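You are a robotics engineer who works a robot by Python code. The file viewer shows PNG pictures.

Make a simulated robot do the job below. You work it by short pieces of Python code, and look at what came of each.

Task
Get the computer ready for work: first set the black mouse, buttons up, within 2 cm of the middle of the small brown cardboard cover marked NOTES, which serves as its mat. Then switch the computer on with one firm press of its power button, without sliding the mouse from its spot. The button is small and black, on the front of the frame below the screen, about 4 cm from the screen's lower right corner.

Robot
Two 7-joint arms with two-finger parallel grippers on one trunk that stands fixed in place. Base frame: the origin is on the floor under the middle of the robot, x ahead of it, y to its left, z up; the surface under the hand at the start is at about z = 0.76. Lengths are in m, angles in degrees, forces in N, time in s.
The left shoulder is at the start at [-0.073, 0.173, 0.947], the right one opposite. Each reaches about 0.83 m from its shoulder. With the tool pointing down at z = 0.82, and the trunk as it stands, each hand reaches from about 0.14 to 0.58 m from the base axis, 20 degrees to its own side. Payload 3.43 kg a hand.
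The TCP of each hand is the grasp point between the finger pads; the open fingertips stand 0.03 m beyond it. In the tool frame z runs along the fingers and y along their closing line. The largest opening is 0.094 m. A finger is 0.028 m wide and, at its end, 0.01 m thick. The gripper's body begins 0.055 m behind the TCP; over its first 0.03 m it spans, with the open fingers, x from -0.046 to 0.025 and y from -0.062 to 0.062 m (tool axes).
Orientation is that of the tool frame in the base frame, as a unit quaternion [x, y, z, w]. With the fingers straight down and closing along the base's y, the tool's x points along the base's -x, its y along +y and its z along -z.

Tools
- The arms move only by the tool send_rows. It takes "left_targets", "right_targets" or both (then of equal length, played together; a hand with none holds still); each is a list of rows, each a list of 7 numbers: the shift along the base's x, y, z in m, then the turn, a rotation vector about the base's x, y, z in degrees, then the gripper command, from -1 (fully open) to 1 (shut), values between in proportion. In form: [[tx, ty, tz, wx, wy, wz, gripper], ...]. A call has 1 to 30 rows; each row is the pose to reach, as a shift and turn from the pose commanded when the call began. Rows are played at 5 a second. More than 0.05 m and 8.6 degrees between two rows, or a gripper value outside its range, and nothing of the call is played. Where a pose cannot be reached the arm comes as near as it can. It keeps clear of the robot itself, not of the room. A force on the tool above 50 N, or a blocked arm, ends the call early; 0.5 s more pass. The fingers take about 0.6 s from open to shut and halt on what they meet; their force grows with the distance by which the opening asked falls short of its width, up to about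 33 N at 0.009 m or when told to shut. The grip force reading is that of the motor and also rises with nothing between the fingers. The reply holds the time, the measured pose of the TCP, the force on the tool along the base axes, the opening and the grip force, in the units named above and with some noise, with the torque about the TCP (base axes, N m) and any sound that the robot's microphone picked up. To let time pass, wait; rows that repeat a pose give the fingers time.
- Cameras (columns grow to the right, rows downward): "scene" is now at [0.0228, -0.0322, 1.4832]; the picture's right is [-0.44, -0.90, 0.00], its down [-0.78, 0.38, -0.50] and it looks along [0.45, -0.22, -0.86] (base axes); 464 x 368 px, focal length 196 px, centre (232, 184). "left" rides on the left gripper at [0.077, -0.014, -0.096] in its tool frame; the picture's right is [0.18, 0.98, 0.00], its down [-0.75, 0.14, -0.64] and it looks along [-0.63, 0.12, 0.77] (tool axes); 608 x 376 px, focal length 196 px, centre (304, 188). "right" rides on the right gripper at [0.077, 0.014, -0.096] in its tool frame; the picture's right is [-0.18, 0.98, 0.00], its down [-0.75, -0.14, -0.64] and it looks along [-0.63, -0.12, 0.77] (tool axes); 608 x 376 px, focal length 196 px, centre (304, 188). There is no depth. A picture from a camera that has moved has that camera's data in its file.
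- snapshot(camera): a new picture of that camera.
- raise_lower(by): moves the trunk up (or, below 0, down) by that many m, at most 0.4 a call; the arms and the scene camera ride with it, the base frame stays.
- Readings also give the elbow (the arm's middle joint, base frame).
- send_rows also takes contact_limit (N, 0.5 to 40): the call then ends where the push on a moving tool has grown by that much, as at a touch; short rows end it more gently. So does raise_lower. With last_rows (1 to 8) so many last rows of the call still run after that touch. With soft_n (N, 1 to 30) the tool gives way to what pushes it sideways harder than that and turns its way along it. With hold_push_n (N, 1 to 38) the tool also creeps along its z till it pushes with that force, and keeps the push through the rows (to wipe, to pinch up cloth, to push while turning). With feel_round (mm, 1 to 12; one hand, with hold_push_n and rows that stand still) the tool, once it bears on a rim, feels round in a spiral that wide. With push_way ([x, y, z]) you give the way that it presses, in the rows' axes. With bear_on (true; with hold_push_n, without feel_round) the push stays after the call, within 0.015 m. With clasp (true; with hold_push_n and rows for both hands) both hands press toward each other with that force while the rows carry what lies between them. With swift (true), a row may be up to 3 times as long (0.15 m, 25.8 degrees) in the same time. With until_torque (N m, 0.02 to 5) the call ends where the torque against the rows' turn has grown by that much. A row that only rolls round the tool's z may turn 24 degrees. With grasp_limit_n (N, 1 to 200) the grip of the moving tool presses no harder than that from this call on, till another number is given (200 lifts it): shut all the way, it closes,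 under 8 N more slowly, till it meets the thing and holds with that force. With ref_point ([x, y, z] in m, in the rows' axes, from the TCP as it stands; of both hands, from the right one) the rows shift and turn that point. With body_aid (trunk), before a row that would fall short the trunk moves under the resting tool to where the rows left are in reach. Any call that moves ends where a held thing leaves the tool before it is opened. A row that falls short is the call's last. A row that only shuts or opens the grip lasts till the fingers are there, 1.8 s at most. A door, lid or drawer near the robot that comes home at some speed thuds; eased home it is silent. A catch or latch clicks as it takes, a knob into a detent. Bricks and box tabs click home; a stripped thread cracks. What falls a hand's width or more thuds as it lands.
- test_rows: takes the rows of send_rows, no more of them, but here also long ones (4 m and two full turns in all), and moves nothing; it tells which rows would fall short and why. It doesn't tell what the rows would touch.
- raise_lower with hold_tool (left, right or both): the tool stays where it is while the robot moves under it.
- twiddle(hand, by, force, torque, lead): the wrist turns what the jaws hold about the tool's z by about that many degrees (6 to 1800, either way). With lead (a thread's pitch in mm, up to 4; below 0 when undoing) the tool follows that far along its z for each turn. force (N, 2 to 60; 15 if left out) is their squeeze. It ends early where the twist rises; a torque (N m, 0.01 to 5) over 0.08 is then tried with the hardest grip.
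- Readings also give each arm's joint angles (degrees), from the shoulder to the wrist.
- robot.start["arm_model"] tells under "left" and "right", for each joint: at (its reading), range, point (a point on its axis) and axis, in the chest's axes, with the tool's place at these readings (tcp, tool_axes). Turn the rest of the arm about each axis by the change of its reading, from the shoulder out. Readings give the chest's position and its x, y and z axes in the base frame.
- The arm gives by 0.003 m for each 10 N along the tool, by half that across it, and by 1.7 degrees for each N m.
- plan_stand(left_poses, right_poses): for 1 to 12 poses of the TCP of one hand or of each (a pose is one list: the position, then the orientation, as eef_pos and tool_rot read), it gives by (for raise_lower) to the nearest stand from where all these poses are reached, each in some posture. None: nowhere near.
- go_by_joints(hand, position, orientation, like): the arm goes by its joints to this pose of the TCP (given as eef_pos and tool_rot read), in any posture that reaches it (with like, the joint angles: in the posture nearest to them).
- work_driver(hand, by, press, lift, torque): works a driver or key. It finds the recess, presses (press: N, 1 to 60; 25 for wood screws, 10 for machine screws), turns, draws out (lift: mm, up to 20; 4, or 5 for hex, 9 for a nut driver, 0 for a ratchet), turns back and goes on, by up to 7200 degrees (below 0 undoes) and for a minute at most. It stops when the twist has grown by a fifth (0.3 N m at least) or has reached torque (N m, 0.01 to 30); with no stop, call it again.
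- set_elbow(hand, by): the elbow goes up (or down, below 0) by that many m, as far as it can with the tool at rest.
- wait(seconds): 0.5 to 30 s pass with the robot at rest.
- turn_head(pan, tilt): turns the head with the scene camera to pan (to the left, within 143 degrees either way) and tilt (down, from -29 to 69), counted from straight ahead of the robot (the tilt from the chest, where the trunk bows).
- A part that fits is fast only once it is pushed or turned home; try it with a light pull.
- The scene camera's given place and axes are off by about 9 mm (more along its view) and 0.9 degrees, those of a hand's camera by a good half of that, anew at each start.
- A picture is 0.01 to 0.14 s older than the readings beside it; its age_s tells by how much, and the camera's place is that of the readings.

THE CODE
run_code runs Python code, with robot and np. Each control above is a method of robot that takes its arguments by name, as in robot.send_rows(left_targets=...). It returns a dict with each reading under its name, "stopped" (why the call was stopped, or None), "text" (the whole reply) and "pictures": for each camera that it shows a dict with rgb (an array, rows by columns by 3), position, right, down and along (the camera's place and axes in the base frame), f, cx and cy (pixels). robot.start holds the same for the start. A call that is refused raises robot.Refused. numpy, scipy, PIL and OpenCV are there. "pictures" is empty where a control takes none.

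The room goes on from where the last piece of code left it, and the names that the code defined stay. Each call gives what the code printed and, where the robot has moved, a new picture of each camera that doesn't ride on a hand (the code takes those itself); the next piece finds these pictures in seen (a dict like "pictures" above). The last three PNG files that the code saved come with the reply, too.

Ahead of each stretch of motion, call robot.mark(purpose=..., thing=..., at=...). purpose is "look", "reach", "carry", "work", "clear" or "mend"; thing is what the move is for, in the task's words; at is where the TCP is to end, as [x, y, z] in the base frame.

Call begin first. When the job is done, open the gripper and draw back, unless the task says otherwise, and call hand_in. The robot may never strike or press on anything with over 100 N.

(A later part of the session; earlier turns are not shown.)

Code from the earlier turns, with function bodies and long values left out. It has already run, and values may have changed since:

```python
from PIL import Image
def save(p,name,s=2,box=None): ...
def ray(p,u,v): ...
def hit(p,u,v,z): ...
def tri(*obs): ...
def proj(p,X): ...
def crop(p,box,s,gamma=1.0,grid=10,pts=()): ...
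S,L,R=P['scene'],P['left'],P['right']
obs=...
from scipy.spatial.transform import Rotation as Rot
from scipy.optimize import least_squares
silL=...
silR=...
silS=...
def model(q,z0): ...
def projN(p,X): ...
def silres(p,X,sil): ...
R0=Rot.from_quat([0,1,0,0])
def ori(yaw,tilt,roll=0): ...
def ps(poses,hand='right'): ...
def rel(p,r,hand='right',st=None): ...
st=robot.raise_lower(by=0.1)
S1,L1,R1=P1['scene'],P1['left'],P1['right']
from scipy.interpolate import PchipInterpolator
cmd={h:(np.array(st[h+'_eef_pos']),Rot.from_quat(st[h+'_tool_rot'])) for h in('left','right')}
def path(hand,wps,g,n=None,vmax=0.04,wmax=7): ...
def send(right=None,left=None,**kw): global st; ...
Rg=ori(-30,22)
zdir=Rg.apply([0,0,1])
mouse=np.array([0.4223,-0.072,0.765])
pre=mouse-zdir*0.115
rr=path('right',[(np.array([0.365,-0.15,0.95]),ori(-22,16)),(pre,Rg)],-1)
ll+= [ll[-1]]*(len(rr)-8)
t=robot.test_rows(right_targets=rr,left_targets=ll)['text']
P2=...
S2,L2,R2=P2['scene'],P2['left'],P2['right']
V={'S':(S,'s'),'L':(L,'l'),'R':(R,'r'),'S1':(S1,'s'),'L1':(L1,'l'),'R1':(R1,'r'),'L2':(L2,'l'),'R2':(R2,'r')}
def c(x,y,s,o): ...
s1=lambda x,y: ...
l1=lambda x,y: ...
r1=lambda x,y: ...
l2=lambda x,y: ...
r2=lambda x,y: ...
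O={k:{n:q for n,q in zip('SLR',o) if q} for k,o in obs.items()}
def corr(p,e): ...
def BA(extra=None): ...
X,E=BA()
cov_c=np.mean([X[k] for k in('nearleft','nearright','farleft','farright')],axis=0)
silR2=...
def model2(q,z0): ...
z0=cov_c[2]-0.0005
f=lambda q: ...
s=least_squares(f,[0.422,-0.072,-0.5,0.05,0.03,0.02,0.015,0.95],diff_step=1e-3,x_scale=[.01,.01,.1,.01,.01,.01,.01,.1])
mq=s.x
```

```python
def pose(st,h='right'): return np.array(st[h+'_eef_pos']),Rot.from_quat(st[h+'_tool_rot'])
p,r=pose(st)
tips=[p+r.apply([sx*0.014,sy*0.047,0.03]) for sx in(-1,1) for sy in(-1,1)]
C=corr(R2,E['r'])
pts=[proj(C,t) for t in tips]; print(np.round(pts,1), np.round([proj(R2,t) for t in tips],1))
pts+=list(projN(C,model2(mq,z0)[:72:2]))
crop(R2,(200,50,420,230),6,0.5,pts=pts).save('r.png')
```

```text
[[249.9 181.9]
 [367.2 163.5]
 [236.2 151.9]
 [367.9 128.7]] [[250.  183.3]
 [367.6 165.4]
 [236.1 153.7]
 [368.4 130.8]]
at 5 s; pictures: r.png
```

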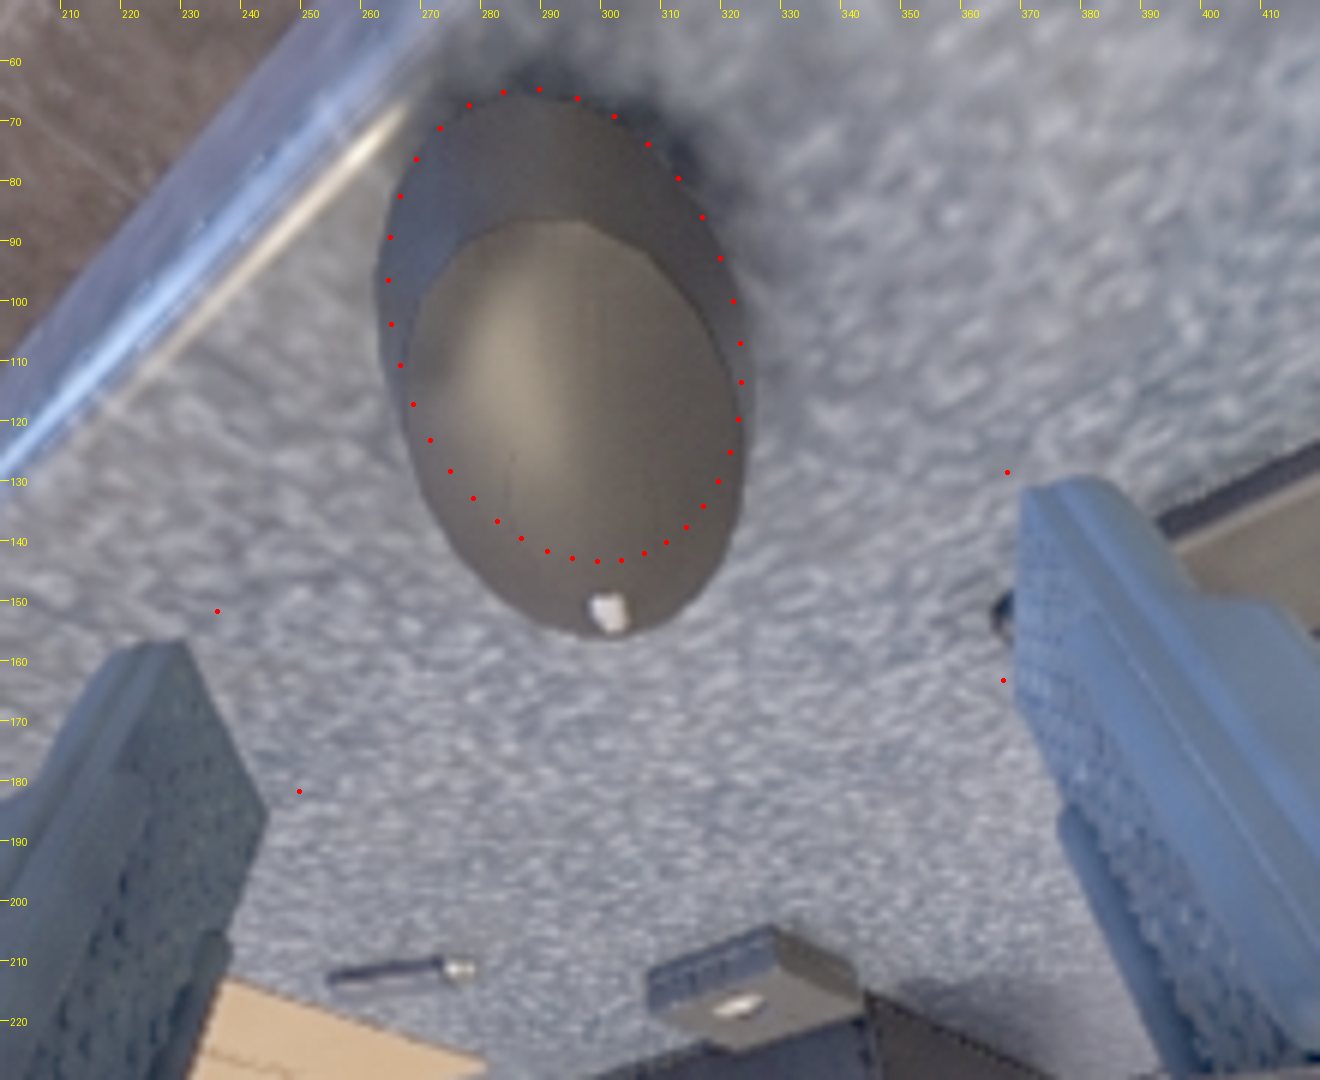

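```python
tipobs=[(244.5,186),(369,167),(230.5,157),(370.5,131.5)]
def ex(X,E):
    C=corr(R2,E['r'])
    return np.concatenate([(proj(C,t)-q)/1.2 for t,q in zip(tips,tipobs)])
X,E=BA(ex)
print(ex(X,E).round(1))
cov_c=np.mean([X[k] for k in('nearleft','nearright','farleft','farright')],axis=0);print('cover',cov_c)
z0=cov_c[2]-0.0005
s=least_squares(f,[0.422,-0.072,-0.5,0.05,0.03,0.02,0.015,0.95],diff_step=1e-3,x_scale=[.01,.01,.1,.01,.01,.01,.01,.1])
mq=s.x;print(s.x.round(4),np.degrees(s.x[2]),np.sqrt(np.mean(s.fun**2)))
crop(L,(200,120,420,230),6,0.5,pts=[proj(corr(L,E['l']),np.array(robot.start['left_eef_pos'])+R0.apply([sx*0.014,sy*0.047,0.03])) for sx in(-1,1) for sy in(-1,1)]).save('l.png')
```

```text
rms 0.756692005571953
s [-3.7  5.9 21.4] [-0.25 -0.66 -0.1 ]
l [ 0.8 -4.7 -7.7] [-0.19 -0.18 -0.04]
r [ 0.2 -1.6  6.4] [0.31 0.35 0.39]
nearleft [ 0.4977 -0.342   0.7607] [1.  1.3 1.8]
nearright [ 0.4834 -0.4917  0.7608] [1.2 1.6 1.8]
farleft [ 0.6783 -0.3586  0.7608] [1.4 1.7 1.8]
farright [ 0.6646 -0.5099  0.7608] [1.5 2.  1.8]
wheel [ 0.4407 -0.0892  0.7911] [1.  1.  1.2]
usb [ 0.5811 -0.2767  0.7646] [1.2 1.5 1.6]
kb [ 0.5307 -0.0478  0.7648] [1.3 1.4 1.8]
key [ 0.657  -0.2112  0.7796] [1.4 1.6 1.6]
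k0 [0.5651 0.0262 0.7759] [1.9 1.8 2.4]
k9 [ 0.6261 -0.0153  0.7763] [2.  1.6 2.2]
btn [ 0.694  -0.0785  0.8989] [9.7 2.7 8.2]
[ 1.4  0.5 -0.3  0.2  0.5 -1.  -0.8 -0.3]
cover [ 0.58099651 -0.42553579  0.76078569]
[ 0.4184 -0.0751 -0.5339  0.0487  0.0289  0.004   0.0386  1.0453] -30.587516241225945 0.3857265282647847
at 5 s; pictures: l.png
```

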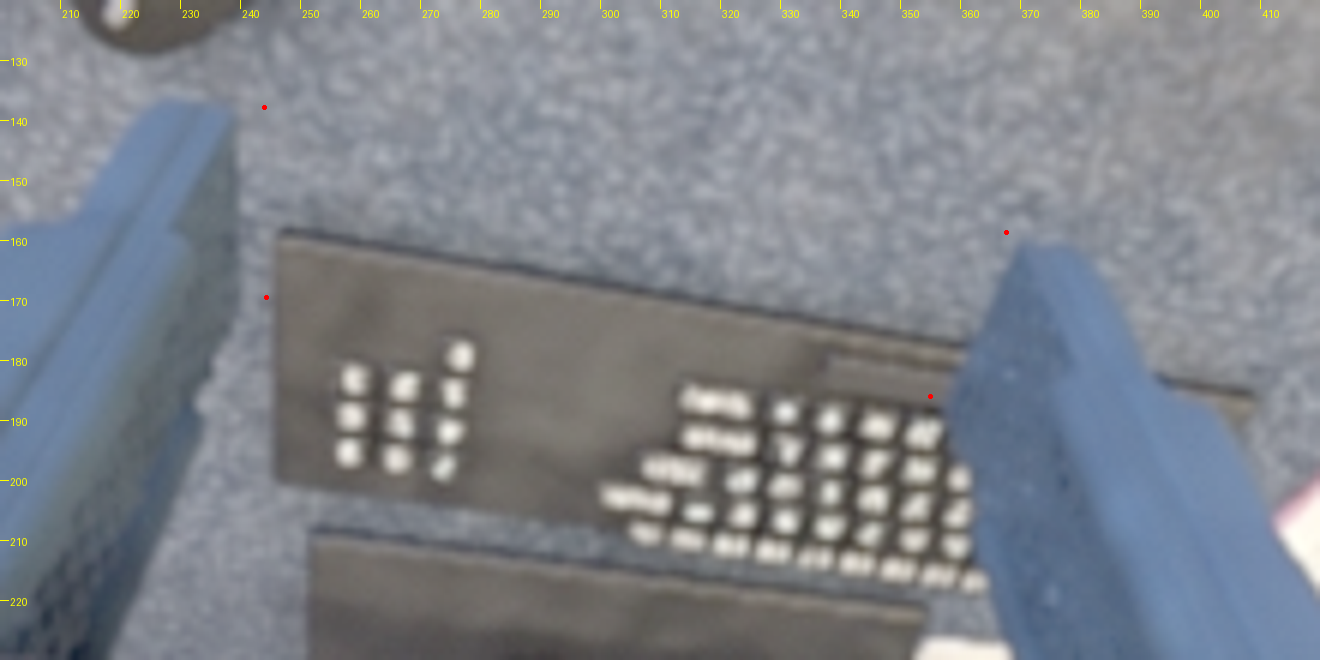

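```python
cmd['right']=(pose(st)[0],Rg)
mouse=np.array([0.417,-0.0749,0.777])
gz=0.7995
G=mouse-zdir*((gz-mouse[2])/-zdir[2]); print(G)
robot.mark(purpose='reach',thing='black mouse',at=list(map(float,G)))
rr=path('right',[(G,Rg)],[-1,-0.85],n=6)
send(rr)
P3={c:robot.snapshot(camera=c)['pictures'][c] for c in ('right',)}
crop(P3['right'],(150,40,460,260),4,0.6).save('r.png')
```

```text
[ 0.40912732 -0.0703547   0.7995    ]
time_s: 7.4
left_eef_pos: [0.3586, 0.1951, 1.1472]
left_tool_rot: [0.001, 1.0, 0.0, 0.001]
left_contact_force: [-0.4, 0.1, -0.3]
left_ft_torque: [0.02, 0.0, 0.0]
left_width: 0.0943
left_grasp_force: 0.0
left_joint angles: [-20.5, 6.6, -6.6, 89.4, -20.0, 84.1, 15.1]
left_elbow: [0.0696, 0.2621, 1.3483]
right_eef_pos: [0.4087, -0.0703, 0.7986]
right_tool_rot: [0.256, 0.948, -0.049, 0.183]
right_contact_force: [-0.1, 0.1, 0.1]
right_ft_torque: [0.05, 0.01, -0.01]
right_width: 0.087
right_grasp_force: 0.0
right_joint angles: [-25.3, 47.9, -8.8, 112.9, -81.6, 30.2, 122.8]
right_elbow: [0.2268, -0.1378, 1.2462]
right joints allow a turn about the tool's z of: [180.0, -290.0]
trunk travel left (down, up): [-0.325, 0.01]
chest position: [-0.0598, 0.0002, 1.0542]
chest axes: [[0.9962, 0.0, -0.0871], [0.0, 1.0, 0.0], [0.0871, 0.0, 0.9962]]
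head pan, tilt: [-26.0, 59.7]
at 7 s; pictures: scene, r.png
```

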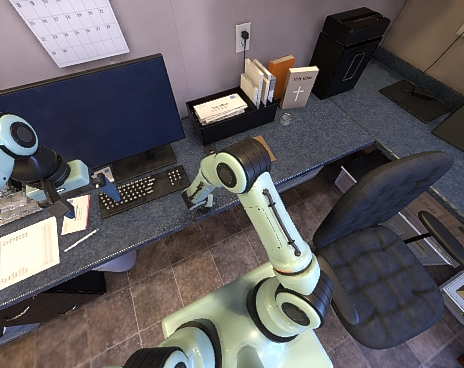

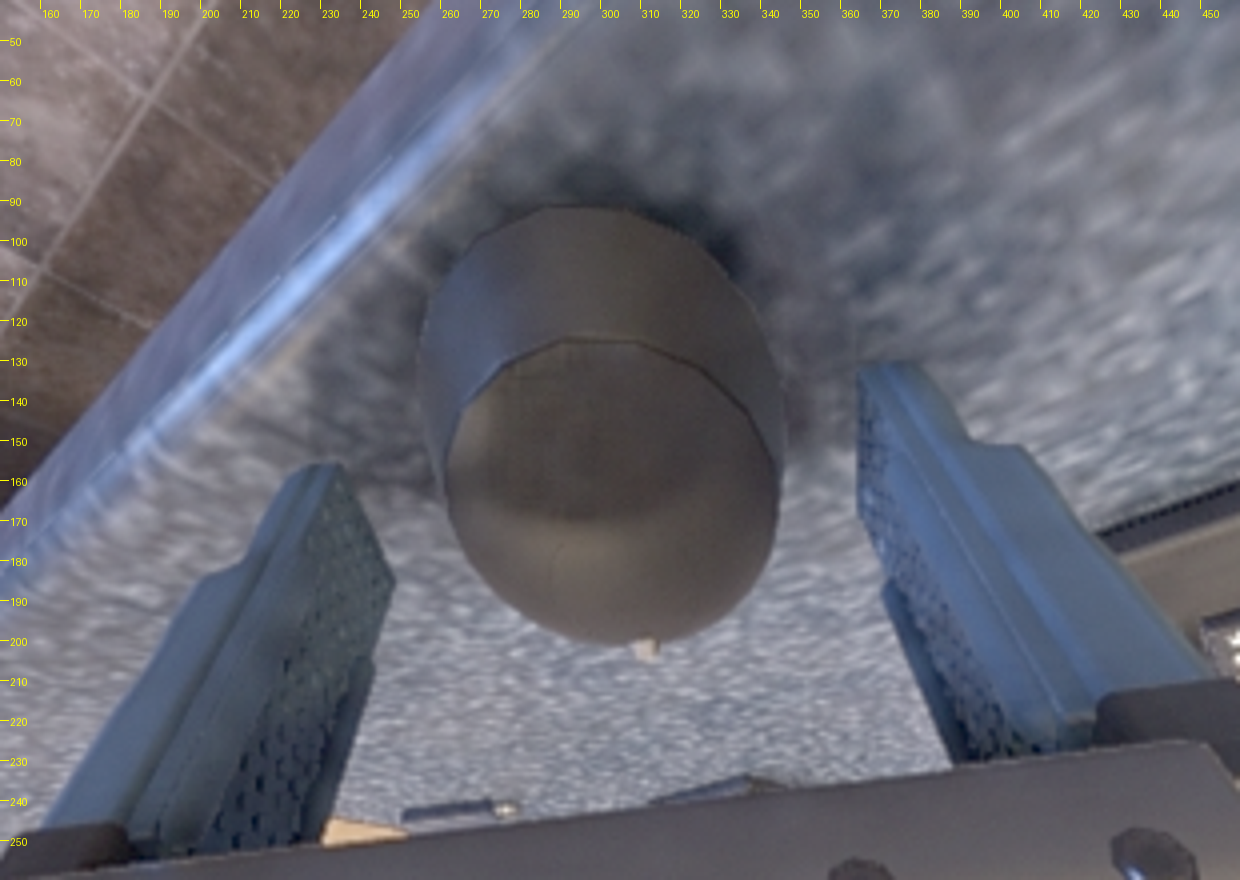

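```python
send([[0,0,0,0,0,0,1]],grasp_limit_n=16)
P4={c:robot.snapshot(camera=c)['pictures'][c] for c in ('right',)}
crop(P4['right'],(150,40,460,260),4,0.6).save('r.png')
```

```text
time_s: 9.3
left_eef_pos: [0.3586, 0.1951, 1.1472]
left_tool_rot: [0.001, 1.0, 0.0, 0.001]
left_contact_force: [-0.4, -0.4, 0.5]
left_mean force: [-0.04, 0.07, 0.16]
left_ft_torque: [0.01, 0.03, -0.01]
left_width: 0.0943
left_grasp_force: 0.1
left_joint angles: [-20.5, 6.6, -6.6, 89.4, -20.0, 84.1, 15.1]
left_elbow: [0.0696, 0.2621, 1.3483]
right_eef_pos: [0.4087, -0.0701, 0.7985]
right_tool_rot: [0.256, 0.948, -0.049, 0.183]
right_contact_force: [-0.1, 0.5, -0.4]
right_mean force: [0.06, -0.11, -0.08]
right_ft_torque: [-0.02, -0.01, 0.01]
right_width: 0.0554
right_grasp_force: 16.4
right_joint angles: [-25.3, 48.0, -8.8, 112.9, -81.5, 30.3, 122.8]
right_elbow: [0.2268, -0.1378, 1.2462]
right joints allow a turn about the tool's z of: [180.0, -290.0]
trunk travel left (down, up): [-0.325, 0.01]
chest position: [-0.0598, 0.0002, 1.0542]
chest axes: [[0.9962, 0.0, -0.0871], [0.0, 1.0, 0.0], [0.0871, 0.0, 0.9962]]
head pan, tilt: [-26.0, 59.7]
at 9 s; pictures: scene, r.png
```

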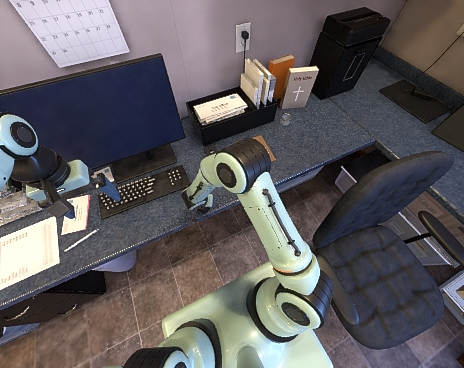

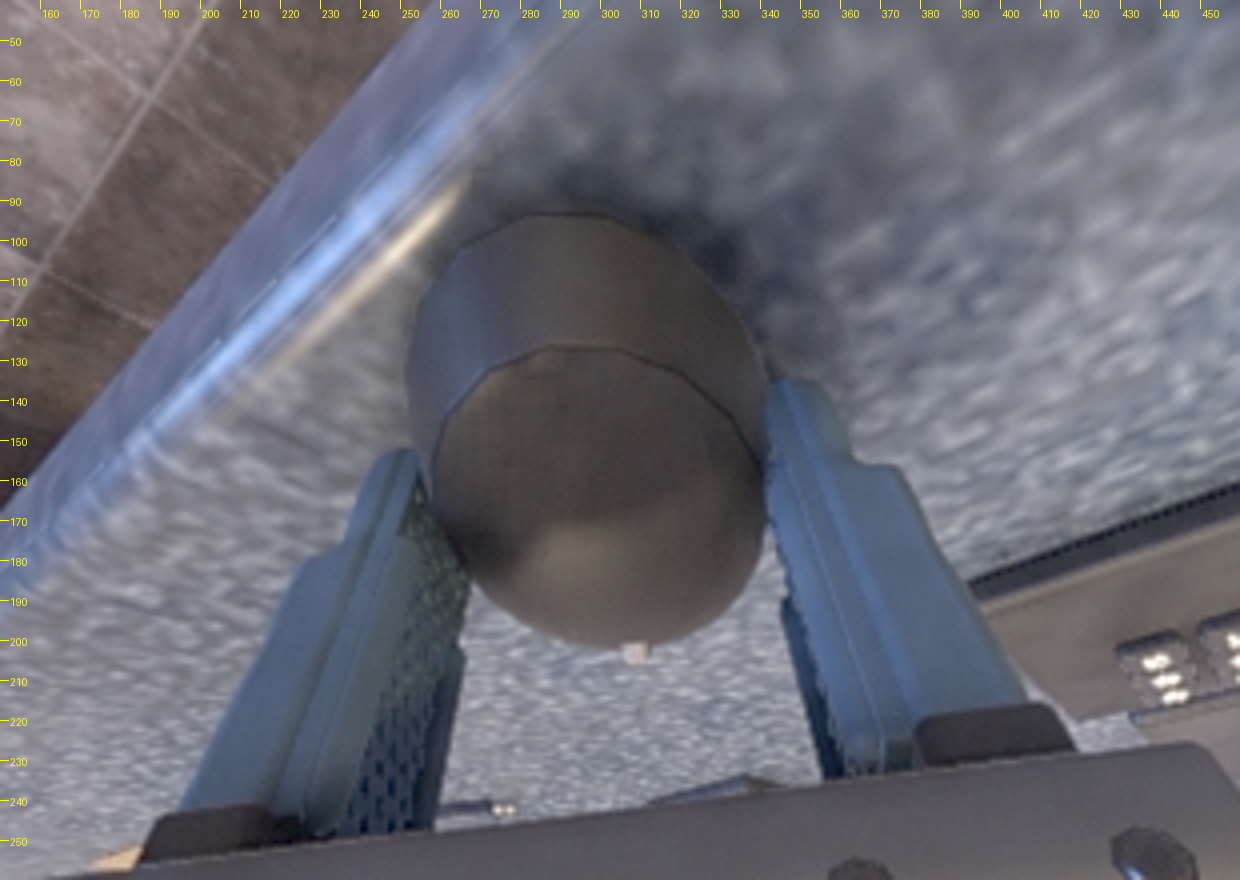

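```python
yawP=-18; Rp=ori(yawP,22)
cc=np.array([0.5806,-0.426])
T=np.r_[cc-0.0095*np.array([np.cos(np.radians(yawP)),np.sin(np.radians(yawP))]),gz+0.001]
p0=cmd['right'][0]
rr=path('right',[(p0+[0.004,-0.006,0.03],Rg),(np.array([0.45,-0.15,0.862]),ori(-27,22)),(np.array([0.545,-0.365,0.858]),ori(-20,22)),(T+[0,0,0.014],Rp)],1,vmax=0.033)
t=robot.test_rows(right_targets=rr)['text'];print(len(rr),t,T)
if 'every row' in t:
    robot.mark(purpose='carry',thing='black mouse',at=list(map(float,T)))
    send(rr)
    P5={c:robot.snapshot(camera=c)['pictures'][c] for c in ('scene','left','right')}
    C=corr(P5['right'],E['r'])
    crop(P5['right'],(100,0,520,280),3,0.6,pts=[proj(C,X[k]) for k in('nearleft','nearright','farleft','farright')]+[proj(C,cov_c)]).save('r.png')
    save(P5['scene'],'s.png',3);save(P5['left'],'l.png',2)
```

```text
19 every row is in reach [ 0.57156496 -0.42306434  0.8005    ]
time_s: 13.6
left_eef_pos: [0.3587, 0.195, 1.1473]
left_tool_rot: [0.001, 1.0, 0.0, 0.002]
left_contact_force: [-0.6, 0.0, 0.4]
left_ft_torque: [0.02, -0.01, 0.0]
left_width: 0.0943
left_grasp_force: 0.0
left_joint angles: [-20.5, 6.6, -6.6, 89.4, -20.0, 84.1, 15.1]
left_elbow: [0.0696, 0.2621, 1.3483]
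right_eef_pos: [0.5713, -0.4244, 0.8119]
right_tool_rot: [0.157, 0.969, -0.031, 0.189]
right_contact_force: [-0.4, -0.3, -1.7]
right_ft_torque: [-0.01, 0.01, 0.01]
right_width: 0.0554
right_grasp_force: 15.8
right_joint angles: [29.3, 55.3, 15.6, 58.5, -42.3, 37.7, 17.1]
right_elbow: [0.2321, -0.3528, 1.1326]
right joints allow a turn about the tool's z of: [200.0, -200.0]
trunk travel left (down, up): [-0.325, 0.01]
chest position: [-0.0598, 0.0001, 1.0542]
chest axes: [[0.9962, 0.0, -0.0871], [0.0, 1.0, 0.0001], [0.0871, -0.0001, 0.9962]]
head pan, tilt: [-26.0, 59.7]
at 14 s; pictures: scene, r.png, s.png, l.png
```

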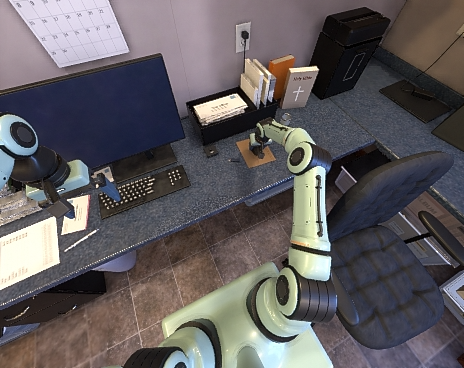

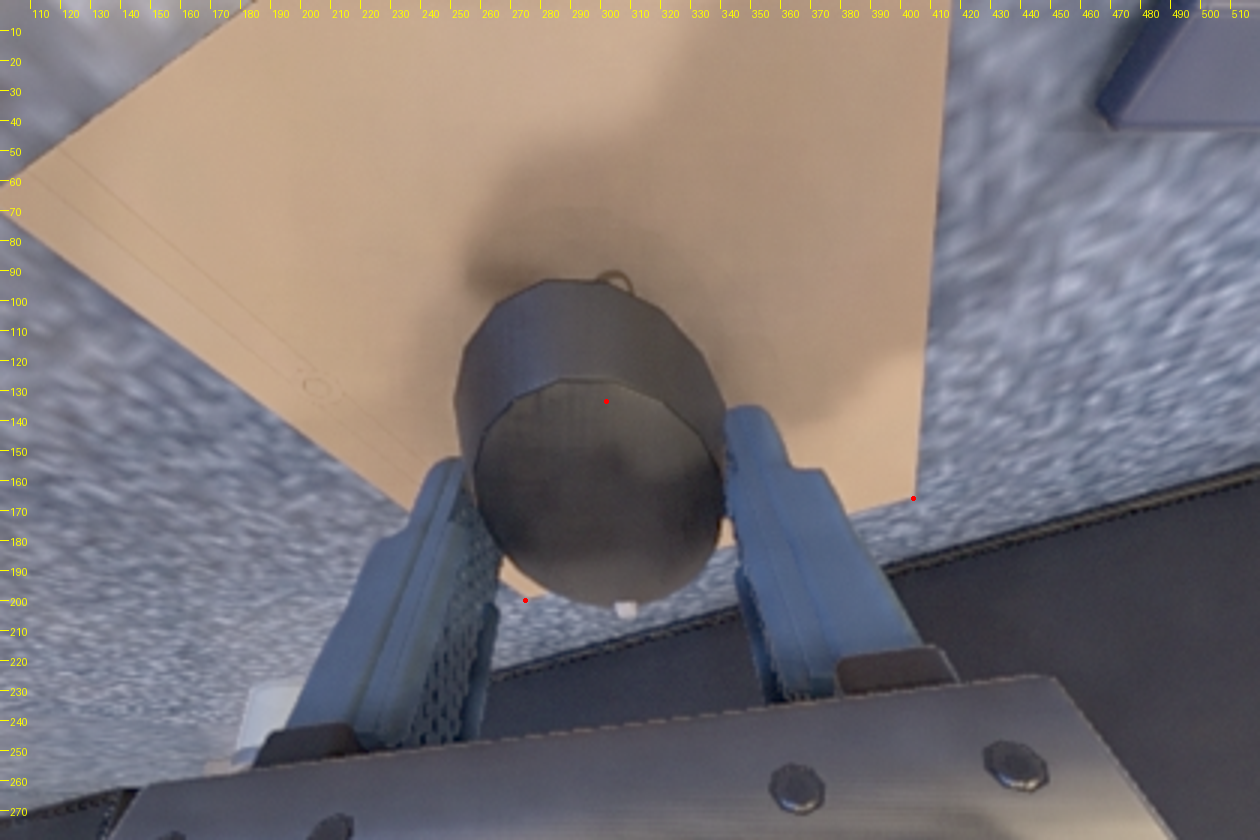

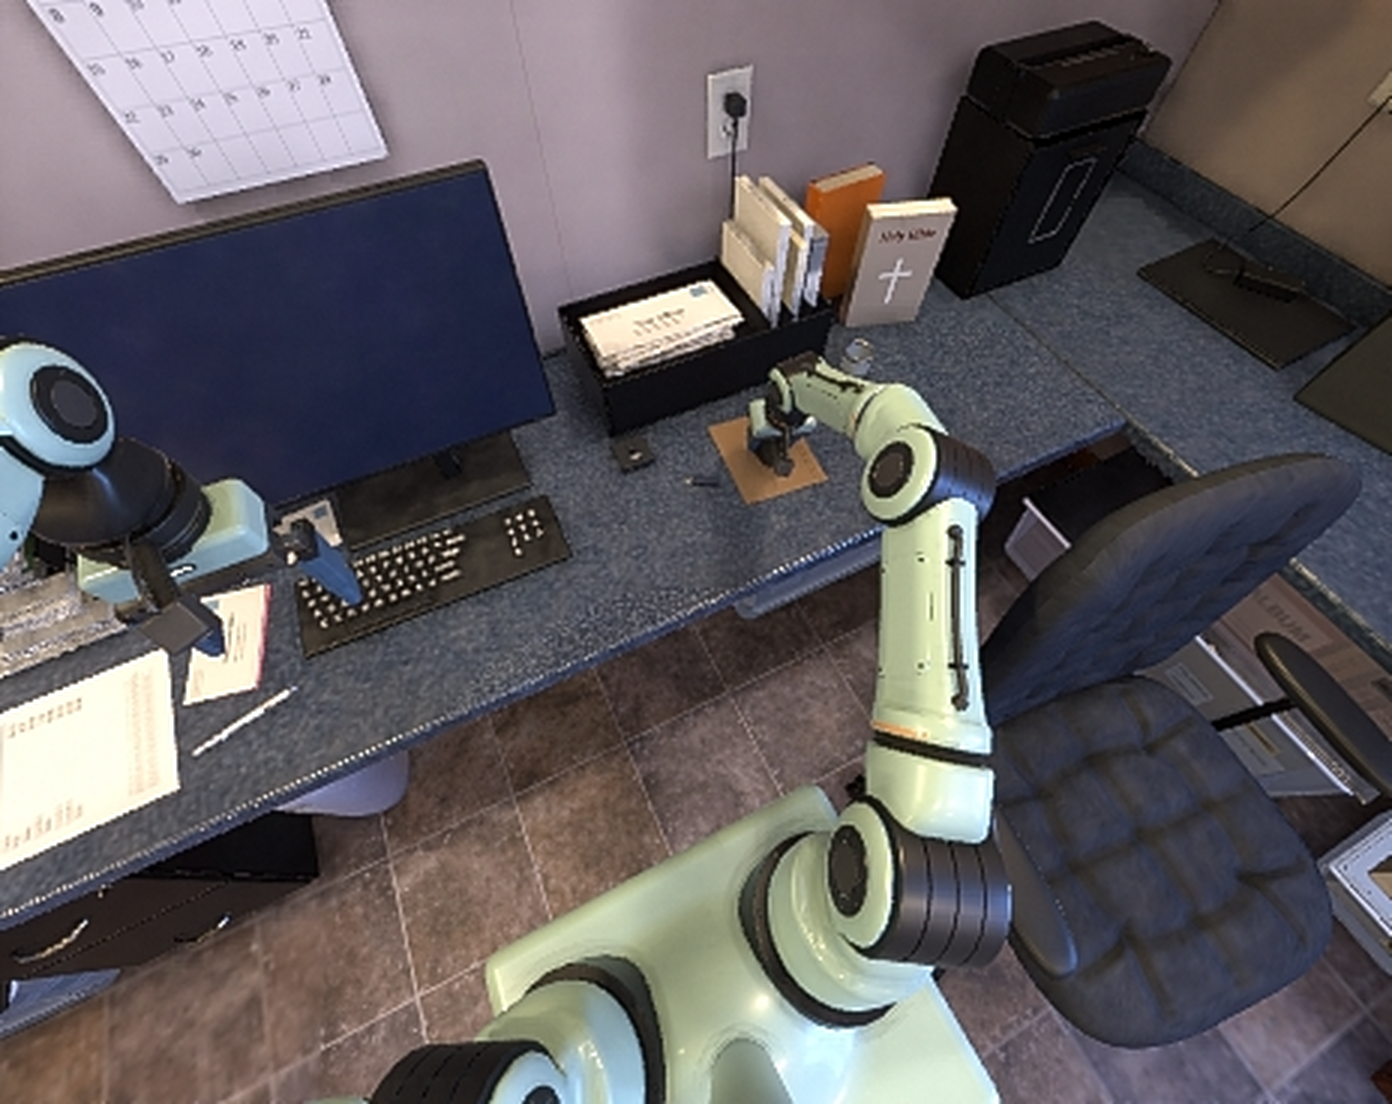

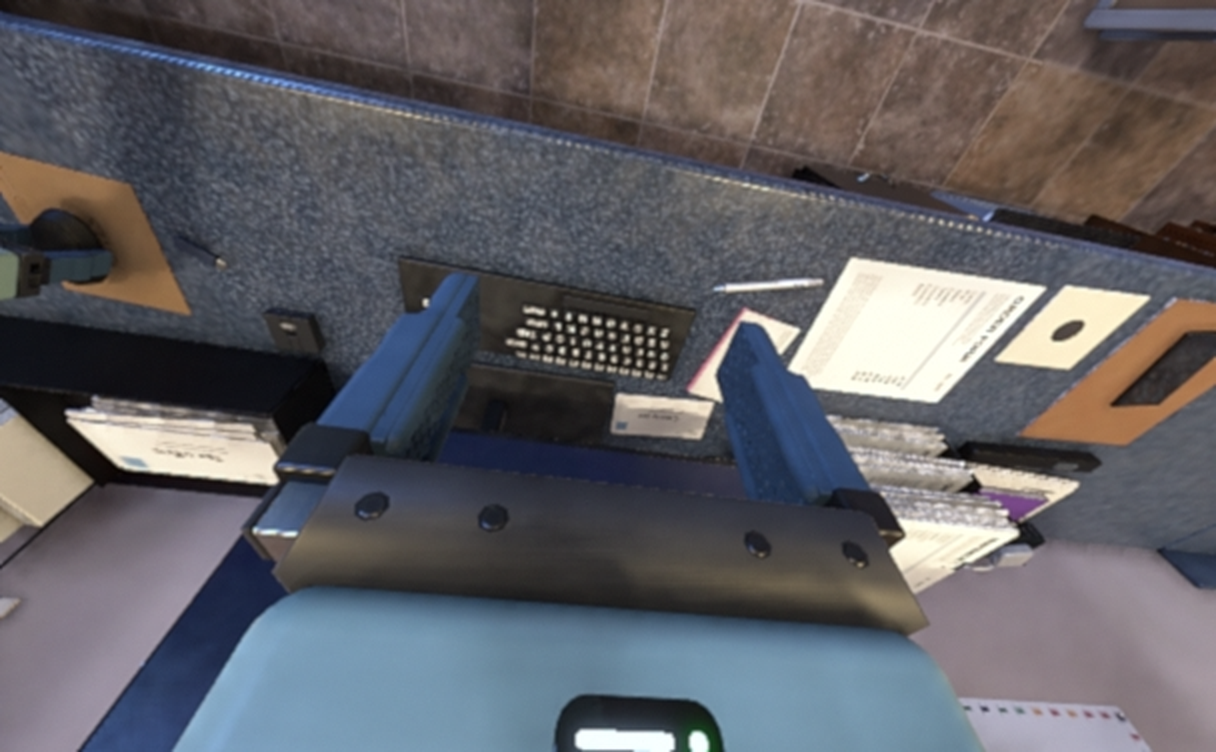

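```python
send([[0,0.0005,-0.005,0,0,0,1],[0,0.001,-0.009,0,0,0,1],[0,0.001,-0.012,0,0,0,1],[0,0.001,-0.0145,0,0,0,1],[0,0.001,-0.0165,0,0,0,1]],contact_limit=3)
P6={c:robot.snapshot(camera=c)['pictures'][c] for c in ('right',)}
crop(P6['right'],(60,0,520,280),3,0.6).save('r.png')
```

```text
time_s: 15.5
left_eef_pos: [0.3585, 0.1951, 1.1471]
left_tool_rot: [0.001, 1.0, 0.0, 0.001]
left_contact_force: [0.4, 0.3, -0.4]
left_ft_torque: [0.01, -0.01, -0.04]
left_width: 0.0943
left_grasp_force: 0.1
left_joint angles: [-20.5, 6.6, -6.6, 89.5, -20.0, 84.1, 15.1]
left_elbow: [0.0696, 0.2621, 1.3483]
right_eef_pos: [0.5703, -0.4211, 0.7999]
right_tool_rot: [0.154, 0.969, -0.03, 0.189]
right_contact_force: [0.0, -0.2, 0.8]
right_ft_torque: [0.01, 0.05, -0.02]
right_width: 0.0554
right_grasp_force: 16.0
right_joint angles: [29.3, 56.7, 15.2, 58.2, -42.5, 36.6, 17.0]
right_elbow: [0.2348, -0.3484, 1.1208]
right joints allow a turn about the tool's z of: [200.0, -200.0]
trunk travel left (down, up): [-0.325, 0.011]
chest position: [-0.0599, 0.0002, 1.0542]
chest axes: [[0.9962, 0.0, -0.0871], [0.0, 1.0, 0.0], [0.0871, 0.0, 0.9962]]
head pan, tilt: [-26.0, 59.7]
stopped in row 5 (right hand): the force on the tool changed by as much as was asked; the commanded pose now lies on the row's line, as far along as the tool got
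at 16 s; pictures: scene, r.png
```

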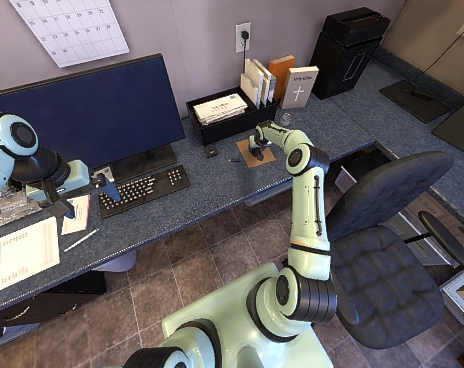

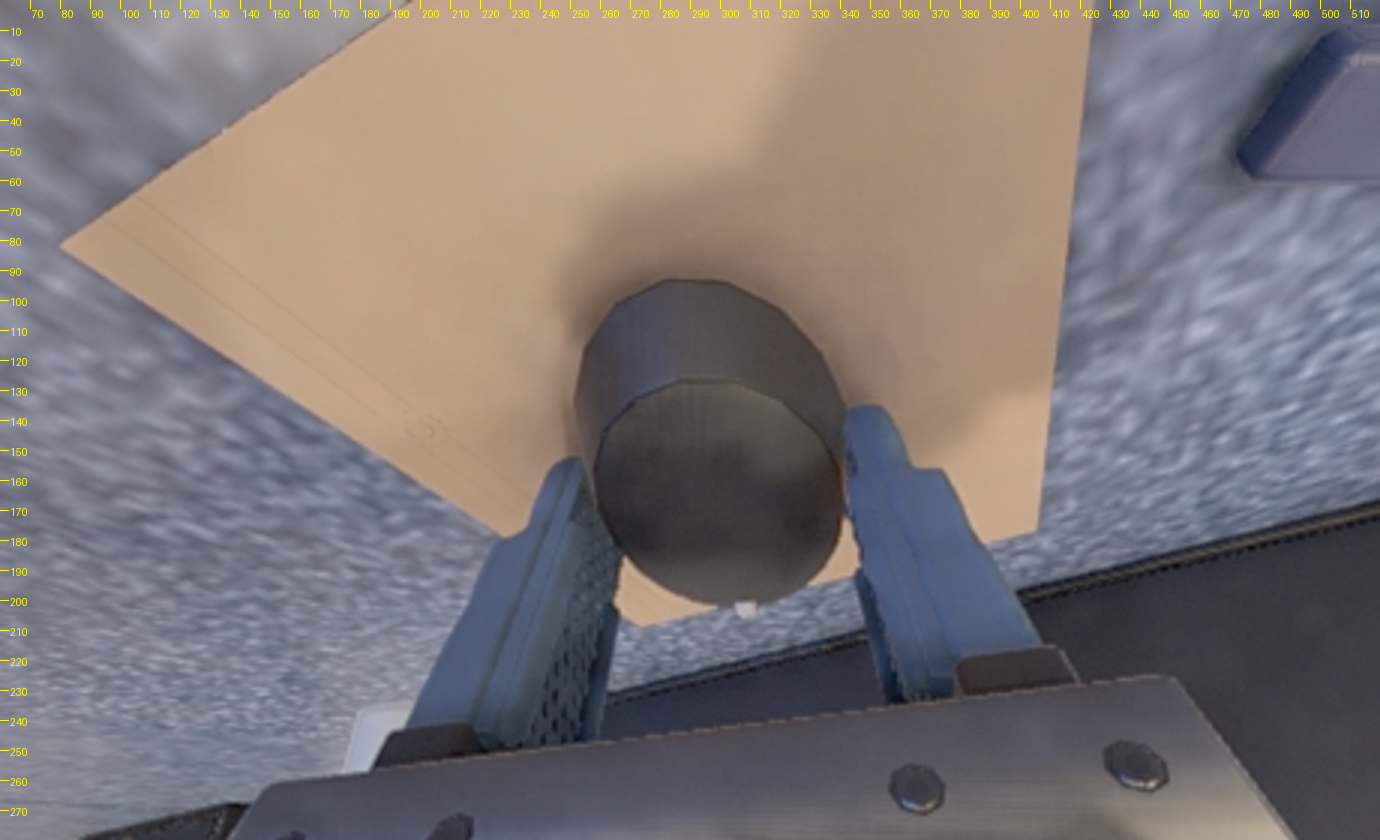

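```python
crop(R2,(460,170,608,290),9,0.5).save('r.png')
crop(L2,(205,190,385,260),8,0.5).save('l.png')
# average several scene pictures for less grain
acc=[robot.snapshot(camera='scene')['pictures']['scene'] for i in range(8)]
Sa=dict(acc[0]);Sa['rgb']=np.mean([a['rgb'] for a in acc],axis=0).astype(np.uint8)
crop(Sa,(80,45,200,175),9,0.5).save('s.png')
```

```text
at 16 s; pictures: r.png, l.png, s.png
```

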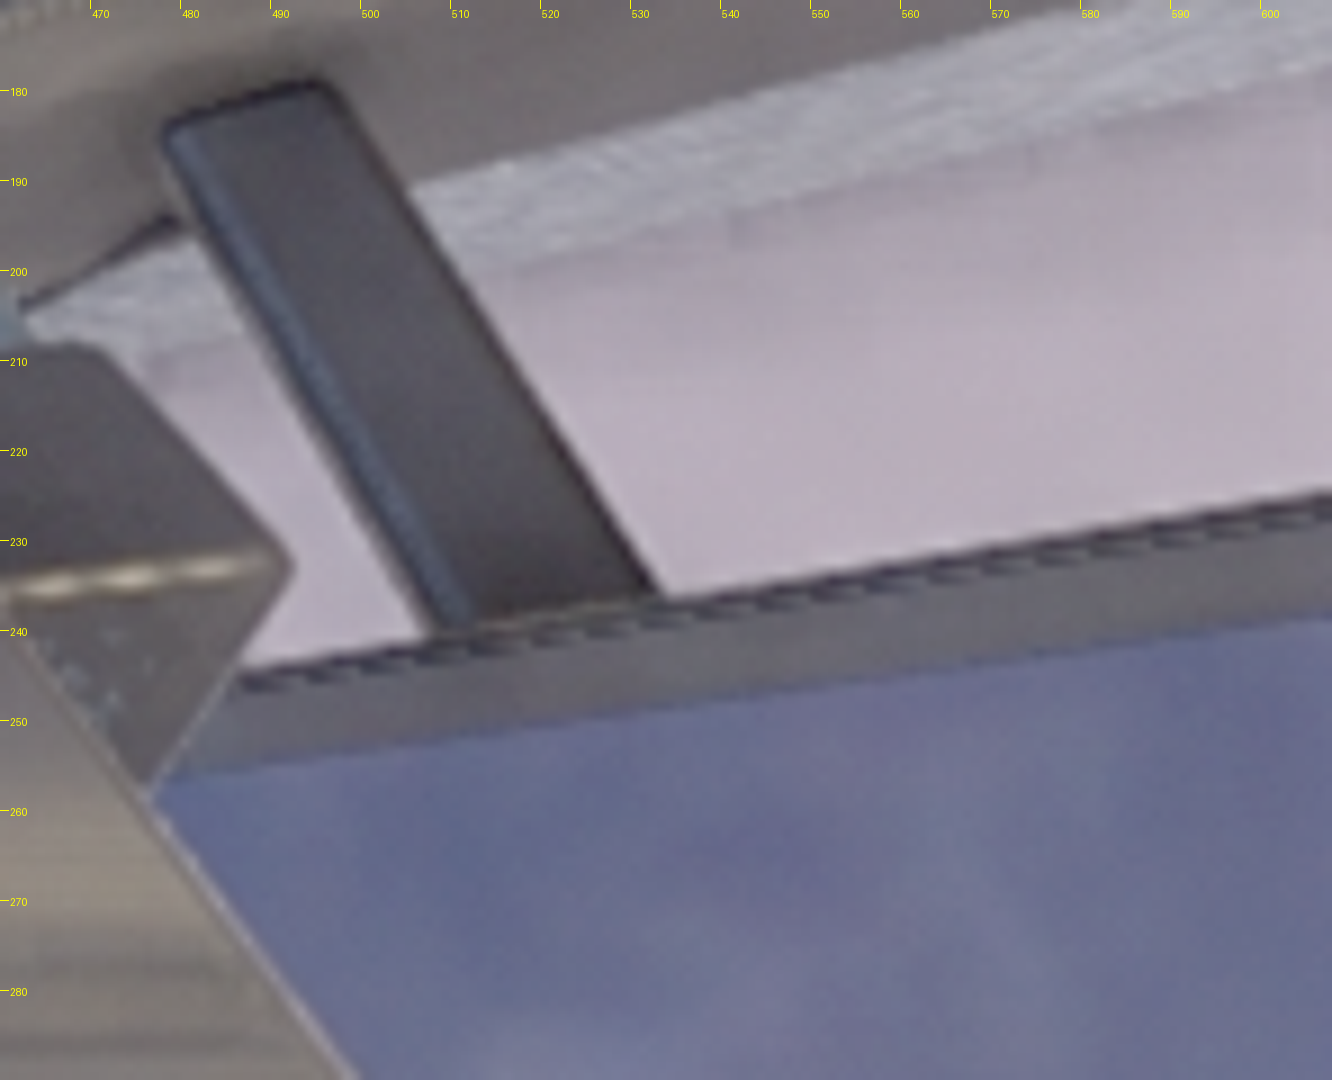

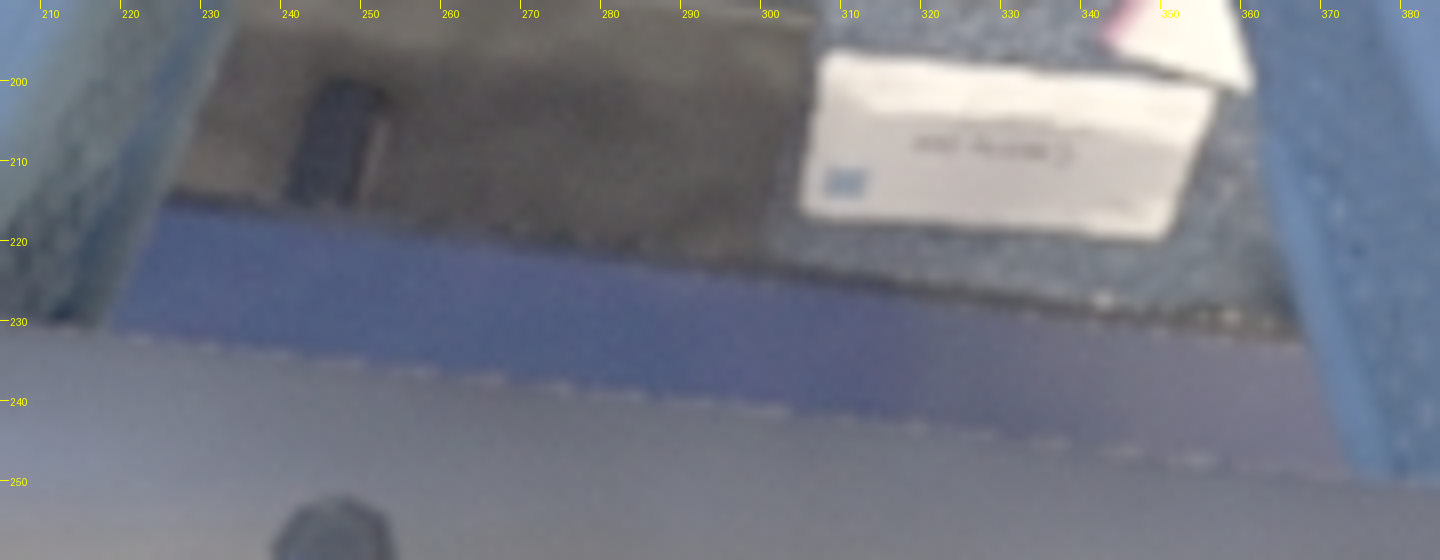

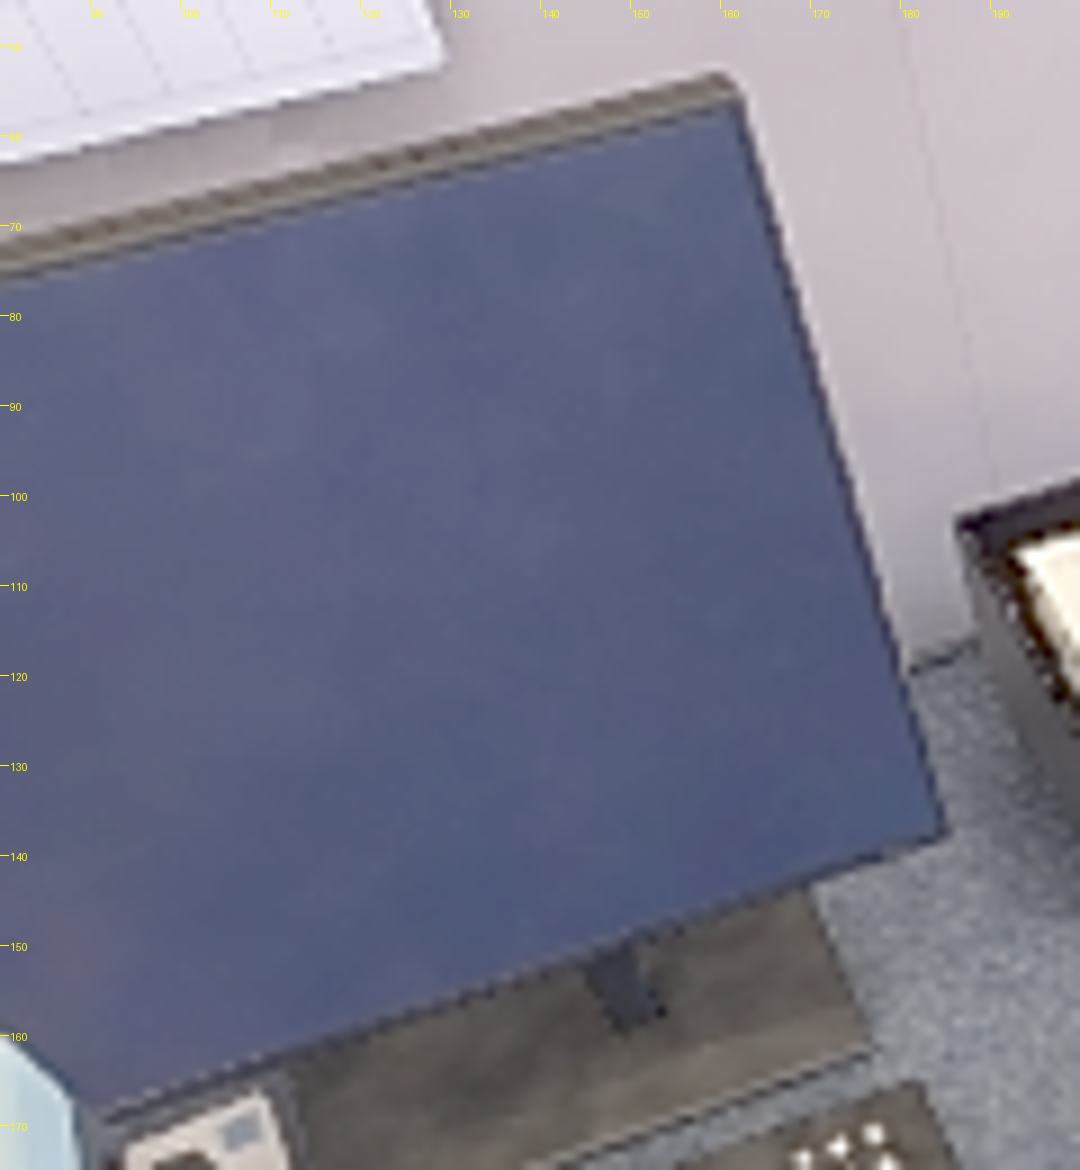

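```python
edge=[(R2,'r',[c(165,779,9,(460,170)),c(1325,619,9,(460,170))]),
(R,'r',[(495,237.8),(606,226)]),
(L1,'l',[c(285,533,14,(205,180)),c(1320,651,14,(205,180))]),
(L2,'l',[c(165,207,8,(205,190)),c(1300,347,8,(205,190))]),
(Sa,'s',[c(938,826,9,(80,45)),c(120,1107,9,(80,45))])]
def fe(q):
    r=[]
    A=np.array([q[0],0,q[1]]);B=A+0.1*np.array([q[2],1,0])
    for p,m,us in edge:
        C=corr(p,E[m]);a=proj(C,A);b=proj(C,B);n=np.array([-(b-a)[1],(b-a)[0]]);n/=np.linalg.norm(n)
        r+=[(np.array(u)-a)@n for u in us]
    return r
s=least_squares(fe,[0.7,0.9,0]);print(s.x,s.fun.round(2));eq=s.x
def onmon(C,u,v,dx=0):
    o,d=ray(C,u,v);n=np.array([1,-eq[2],0]);t=(eq[0]+dx-o@n)/(d@n);return o+t*d
print('corner',onmon(corr(Sa,E['s']),*c(938,826,9,(80,45))),'top',onmon(corr(Sa,E['s']),*c(735,108,9,(80,45))))
print('btn',onmon(corr(L1,E['l']),231.7,217),onmon(corr(S,E['s']),173.5,121.6))
print('frame bottom',onmon(corr(R2,E['r']),*c(680,598,9,(460,170))))
print('top corner tri',tri((corr(Sa,E['s']),*c(735,108,9,(80,45))),(corr(S,E['s']),*c(893,86,6,(0,0)))))
print('tray',tri((corr(Sa,E['s']),201,126.8),(corr(L2,E['l']),135,208)), hit(corr(S1,E['s']),204,145.5,0.762))
Image.new('RGB',(8,8)).save('n.png')
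```

```text
[ 0.70043785  0.89682647 -0.0031483 ] [ 0.06  0.2  -1.05 -0.44  0.85  0.4  -0.56  0.2   0.36  0.6 ]
corner [ 0.70076406 -0.10361662  0.89902958] top [ 0.70078392 -0.10992407  1.24224585]
btn [ 0.70069045 -0.0802364   0.89355013] [ 0.70068957 -0.07995527  0.89364618]
frame bottom [0.70017396 0.08381754 0.88261326]
top corner tri (array([ 0.70162743, -0.10992847,  1.2418432 ]), [0.0001, 0.0001])
tray (array([ 0.73831859, -0.20029684,  0.88057363]), [0.0052, 0.0052]) [ 0.73153717 -0.19412496  0.762     ]
at 16 s; pictures: n.png
```

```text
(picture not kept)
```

```python
p0,r0=cmd['right'];zd=r0.apply([0,0,1])
Rb=ori(0,80)
preB=np.array([0.605,-0.08,0.892])
wps=[(p0-zd*0.035+[0,0,0.012],r0),(p0-zd*0.075+[0,0.02,0.03],ori(-15,28)),(np.array([0.555,-0.22,0.925]),ori(-6,60)),(np.array([0.575,-0.10,0.903]),ori(-1,77)),(preB,Rb)]
mv=path('right',wps,-0.7,vmax=0.038,wmax=7)
n=len(mv)
for i,row in enumerate(mv):
    row[6]=float(np.interp(i,[6,n-5],[-0.7,1]))
rr=[[0,0,0,0,0,0,-0.7]]+mv
print(len(rr));print(np.round(np.array(rr)+np.r_[p0,0,0,0,0],3))
print(robot.test_rows(right_targets=rr)['text'])
print(robot.test_rows(right_targets=rr+[list(np.array(rr[-1])+[0.04,0,0,0,0,0,0]),list(np.array(rr[-1])+[0.08,0,0,0,0,0,0])])['text'])
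Image.new('RGB',(8,8)).save('n.png')
```

```text
18
[[  0.57   -0.421   0.8     0.      0.      0.     -0.7  ]
 [  0.566  -0.421   0.815   0.      0.      0.     -0.7  ]
 [  0.561  -0.419   0.834   0.      0.      0.     -0.7  ]
 [  0.554  -0.415   0.856  -0.108  -0.337   0.205  -0.7  ]
 [  0.547  -0.404   0.884  -0.86   -2.767   1.606  -0.7  ]
 [  0.544  -0.39    0.901  -1.837  -6.244   3.289  -0.7  ]
 [  0.544  -0.368   0.908  -2.917 -10.594   4.808  -0.7  ]
 [  0.546  -0.339   0.915  -4.207 -16.171   6.418  -0.7  ]
 [  0.548  -0.305   0.92   -5.55  -22.482   8.046  -0.417]
 [  0.551  -0.269   0.923  -6.762 -28.92    9.612  -0.133]
 [  0.554  -0.234   0.925  -7.664 -34.847  11.041   0.15 ]
 [  0.557  -0.202   0.924  -8.18  -39.89   12.291   0.433]
 [  0.56   -0.17    0.92   -8.593 -44.598  13.421   0.717]
 [  0.564  -0.14    0.914  -8.903 -48.754  14.398   1.   ]
 [  0.569  -0.115   0.908  -9.081 -52.123  15.19    1.   ]
 [  0.576  -0.098   0.902  -9.129 -54.61   15.789   1.   ]
 [  0.59   -0.087   0.897  -9.13  -56.302  16.206   1.   ]
 [  0.605  -0.08    0.892  -9.13  -57.429  16.488   1.   ]]
every row is in reach
every row is in reach
at 16 s; pictures: scene, n.png
```

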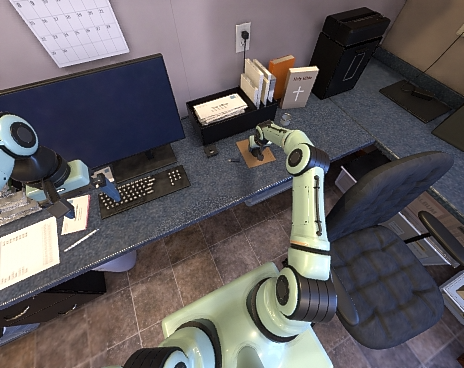

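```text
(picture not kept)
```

```python
up=p0-zd*0.07+[0,0.006,0.022]
robot.mark(purpose='clear',thing='black mouse',at=list(map(float,up)))
rr=[[0,0,0,0,0,0,-0.7]]+path('right',[(p0-zd*0.035+[0,0,0.01],r0),(up,r0)],-0.7,n=4)
send(rr)
P7={c:robot.snapshot(camera=c)['pictures'][c] for c in ('scene','left','right')}
C=corr(P7['right'],E['r'])
mq2=mq.copy();mq2[:3]=[*cc,np.radians(-18)]
crop(P7['right'],(150,0,450,230),4,0.6,pts=[proj(C,X[k]) for k in('nearleft','nearright','farleft','farright')]+list(projN(C,model2(mq2,z0)[:72:3]))).save('r.png')
```

```text
time_s: 17.2
left_eef_pos: [0.3584, 0.1952, 1.1472]
left_tool_rot: [0.001, 1.0, 0.0, 0.001]
left_contact_force: [0.1, 0.4, 0.7]
left_ft_torque: [0.03, 0.0, 0.0]
left_width: 0.0943
left_grasp_force: 0.1
left_joint angles: [-20.5, 6.6, -6.6, 89.4, -20.0, 84.1, 15.1]
left_elbow: [0.0696, 0.2621, 1.3483]
right_eef_pos: [0.5465, -0.4084, 0.887]
right_tool_rot: [0.154, 0.969, -0.03, 0.189]
right_contact_force: [-0.3, 0.0, -0.2]
right_ft_torque: [0.0, 0.03, 0.01]
right_width: 0.0803
right_grasp_force: 0.1
right_joint angles: [27.9, 42.1, 15.1, 71.4, -40.6, 38.8, 19.7]
right_elbow: [0.2022, -0.3446, 1.2003]
right joints allow a turn about the tool's z of: [210.0, -200.0]
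trunk travel left (down, up): [-0.325, 0.011]
chest position: [-0.06, 0.0003, 1.0542]
chest axes: [[0.9962, 0.0, -0.0869], [0.0, 1.0, -0.0001], [0.0869, 0.0001, 0.9962]]
head pan, tilt: [-26.0, 59.7]
at 17 s; pictures: scene, r.png
```

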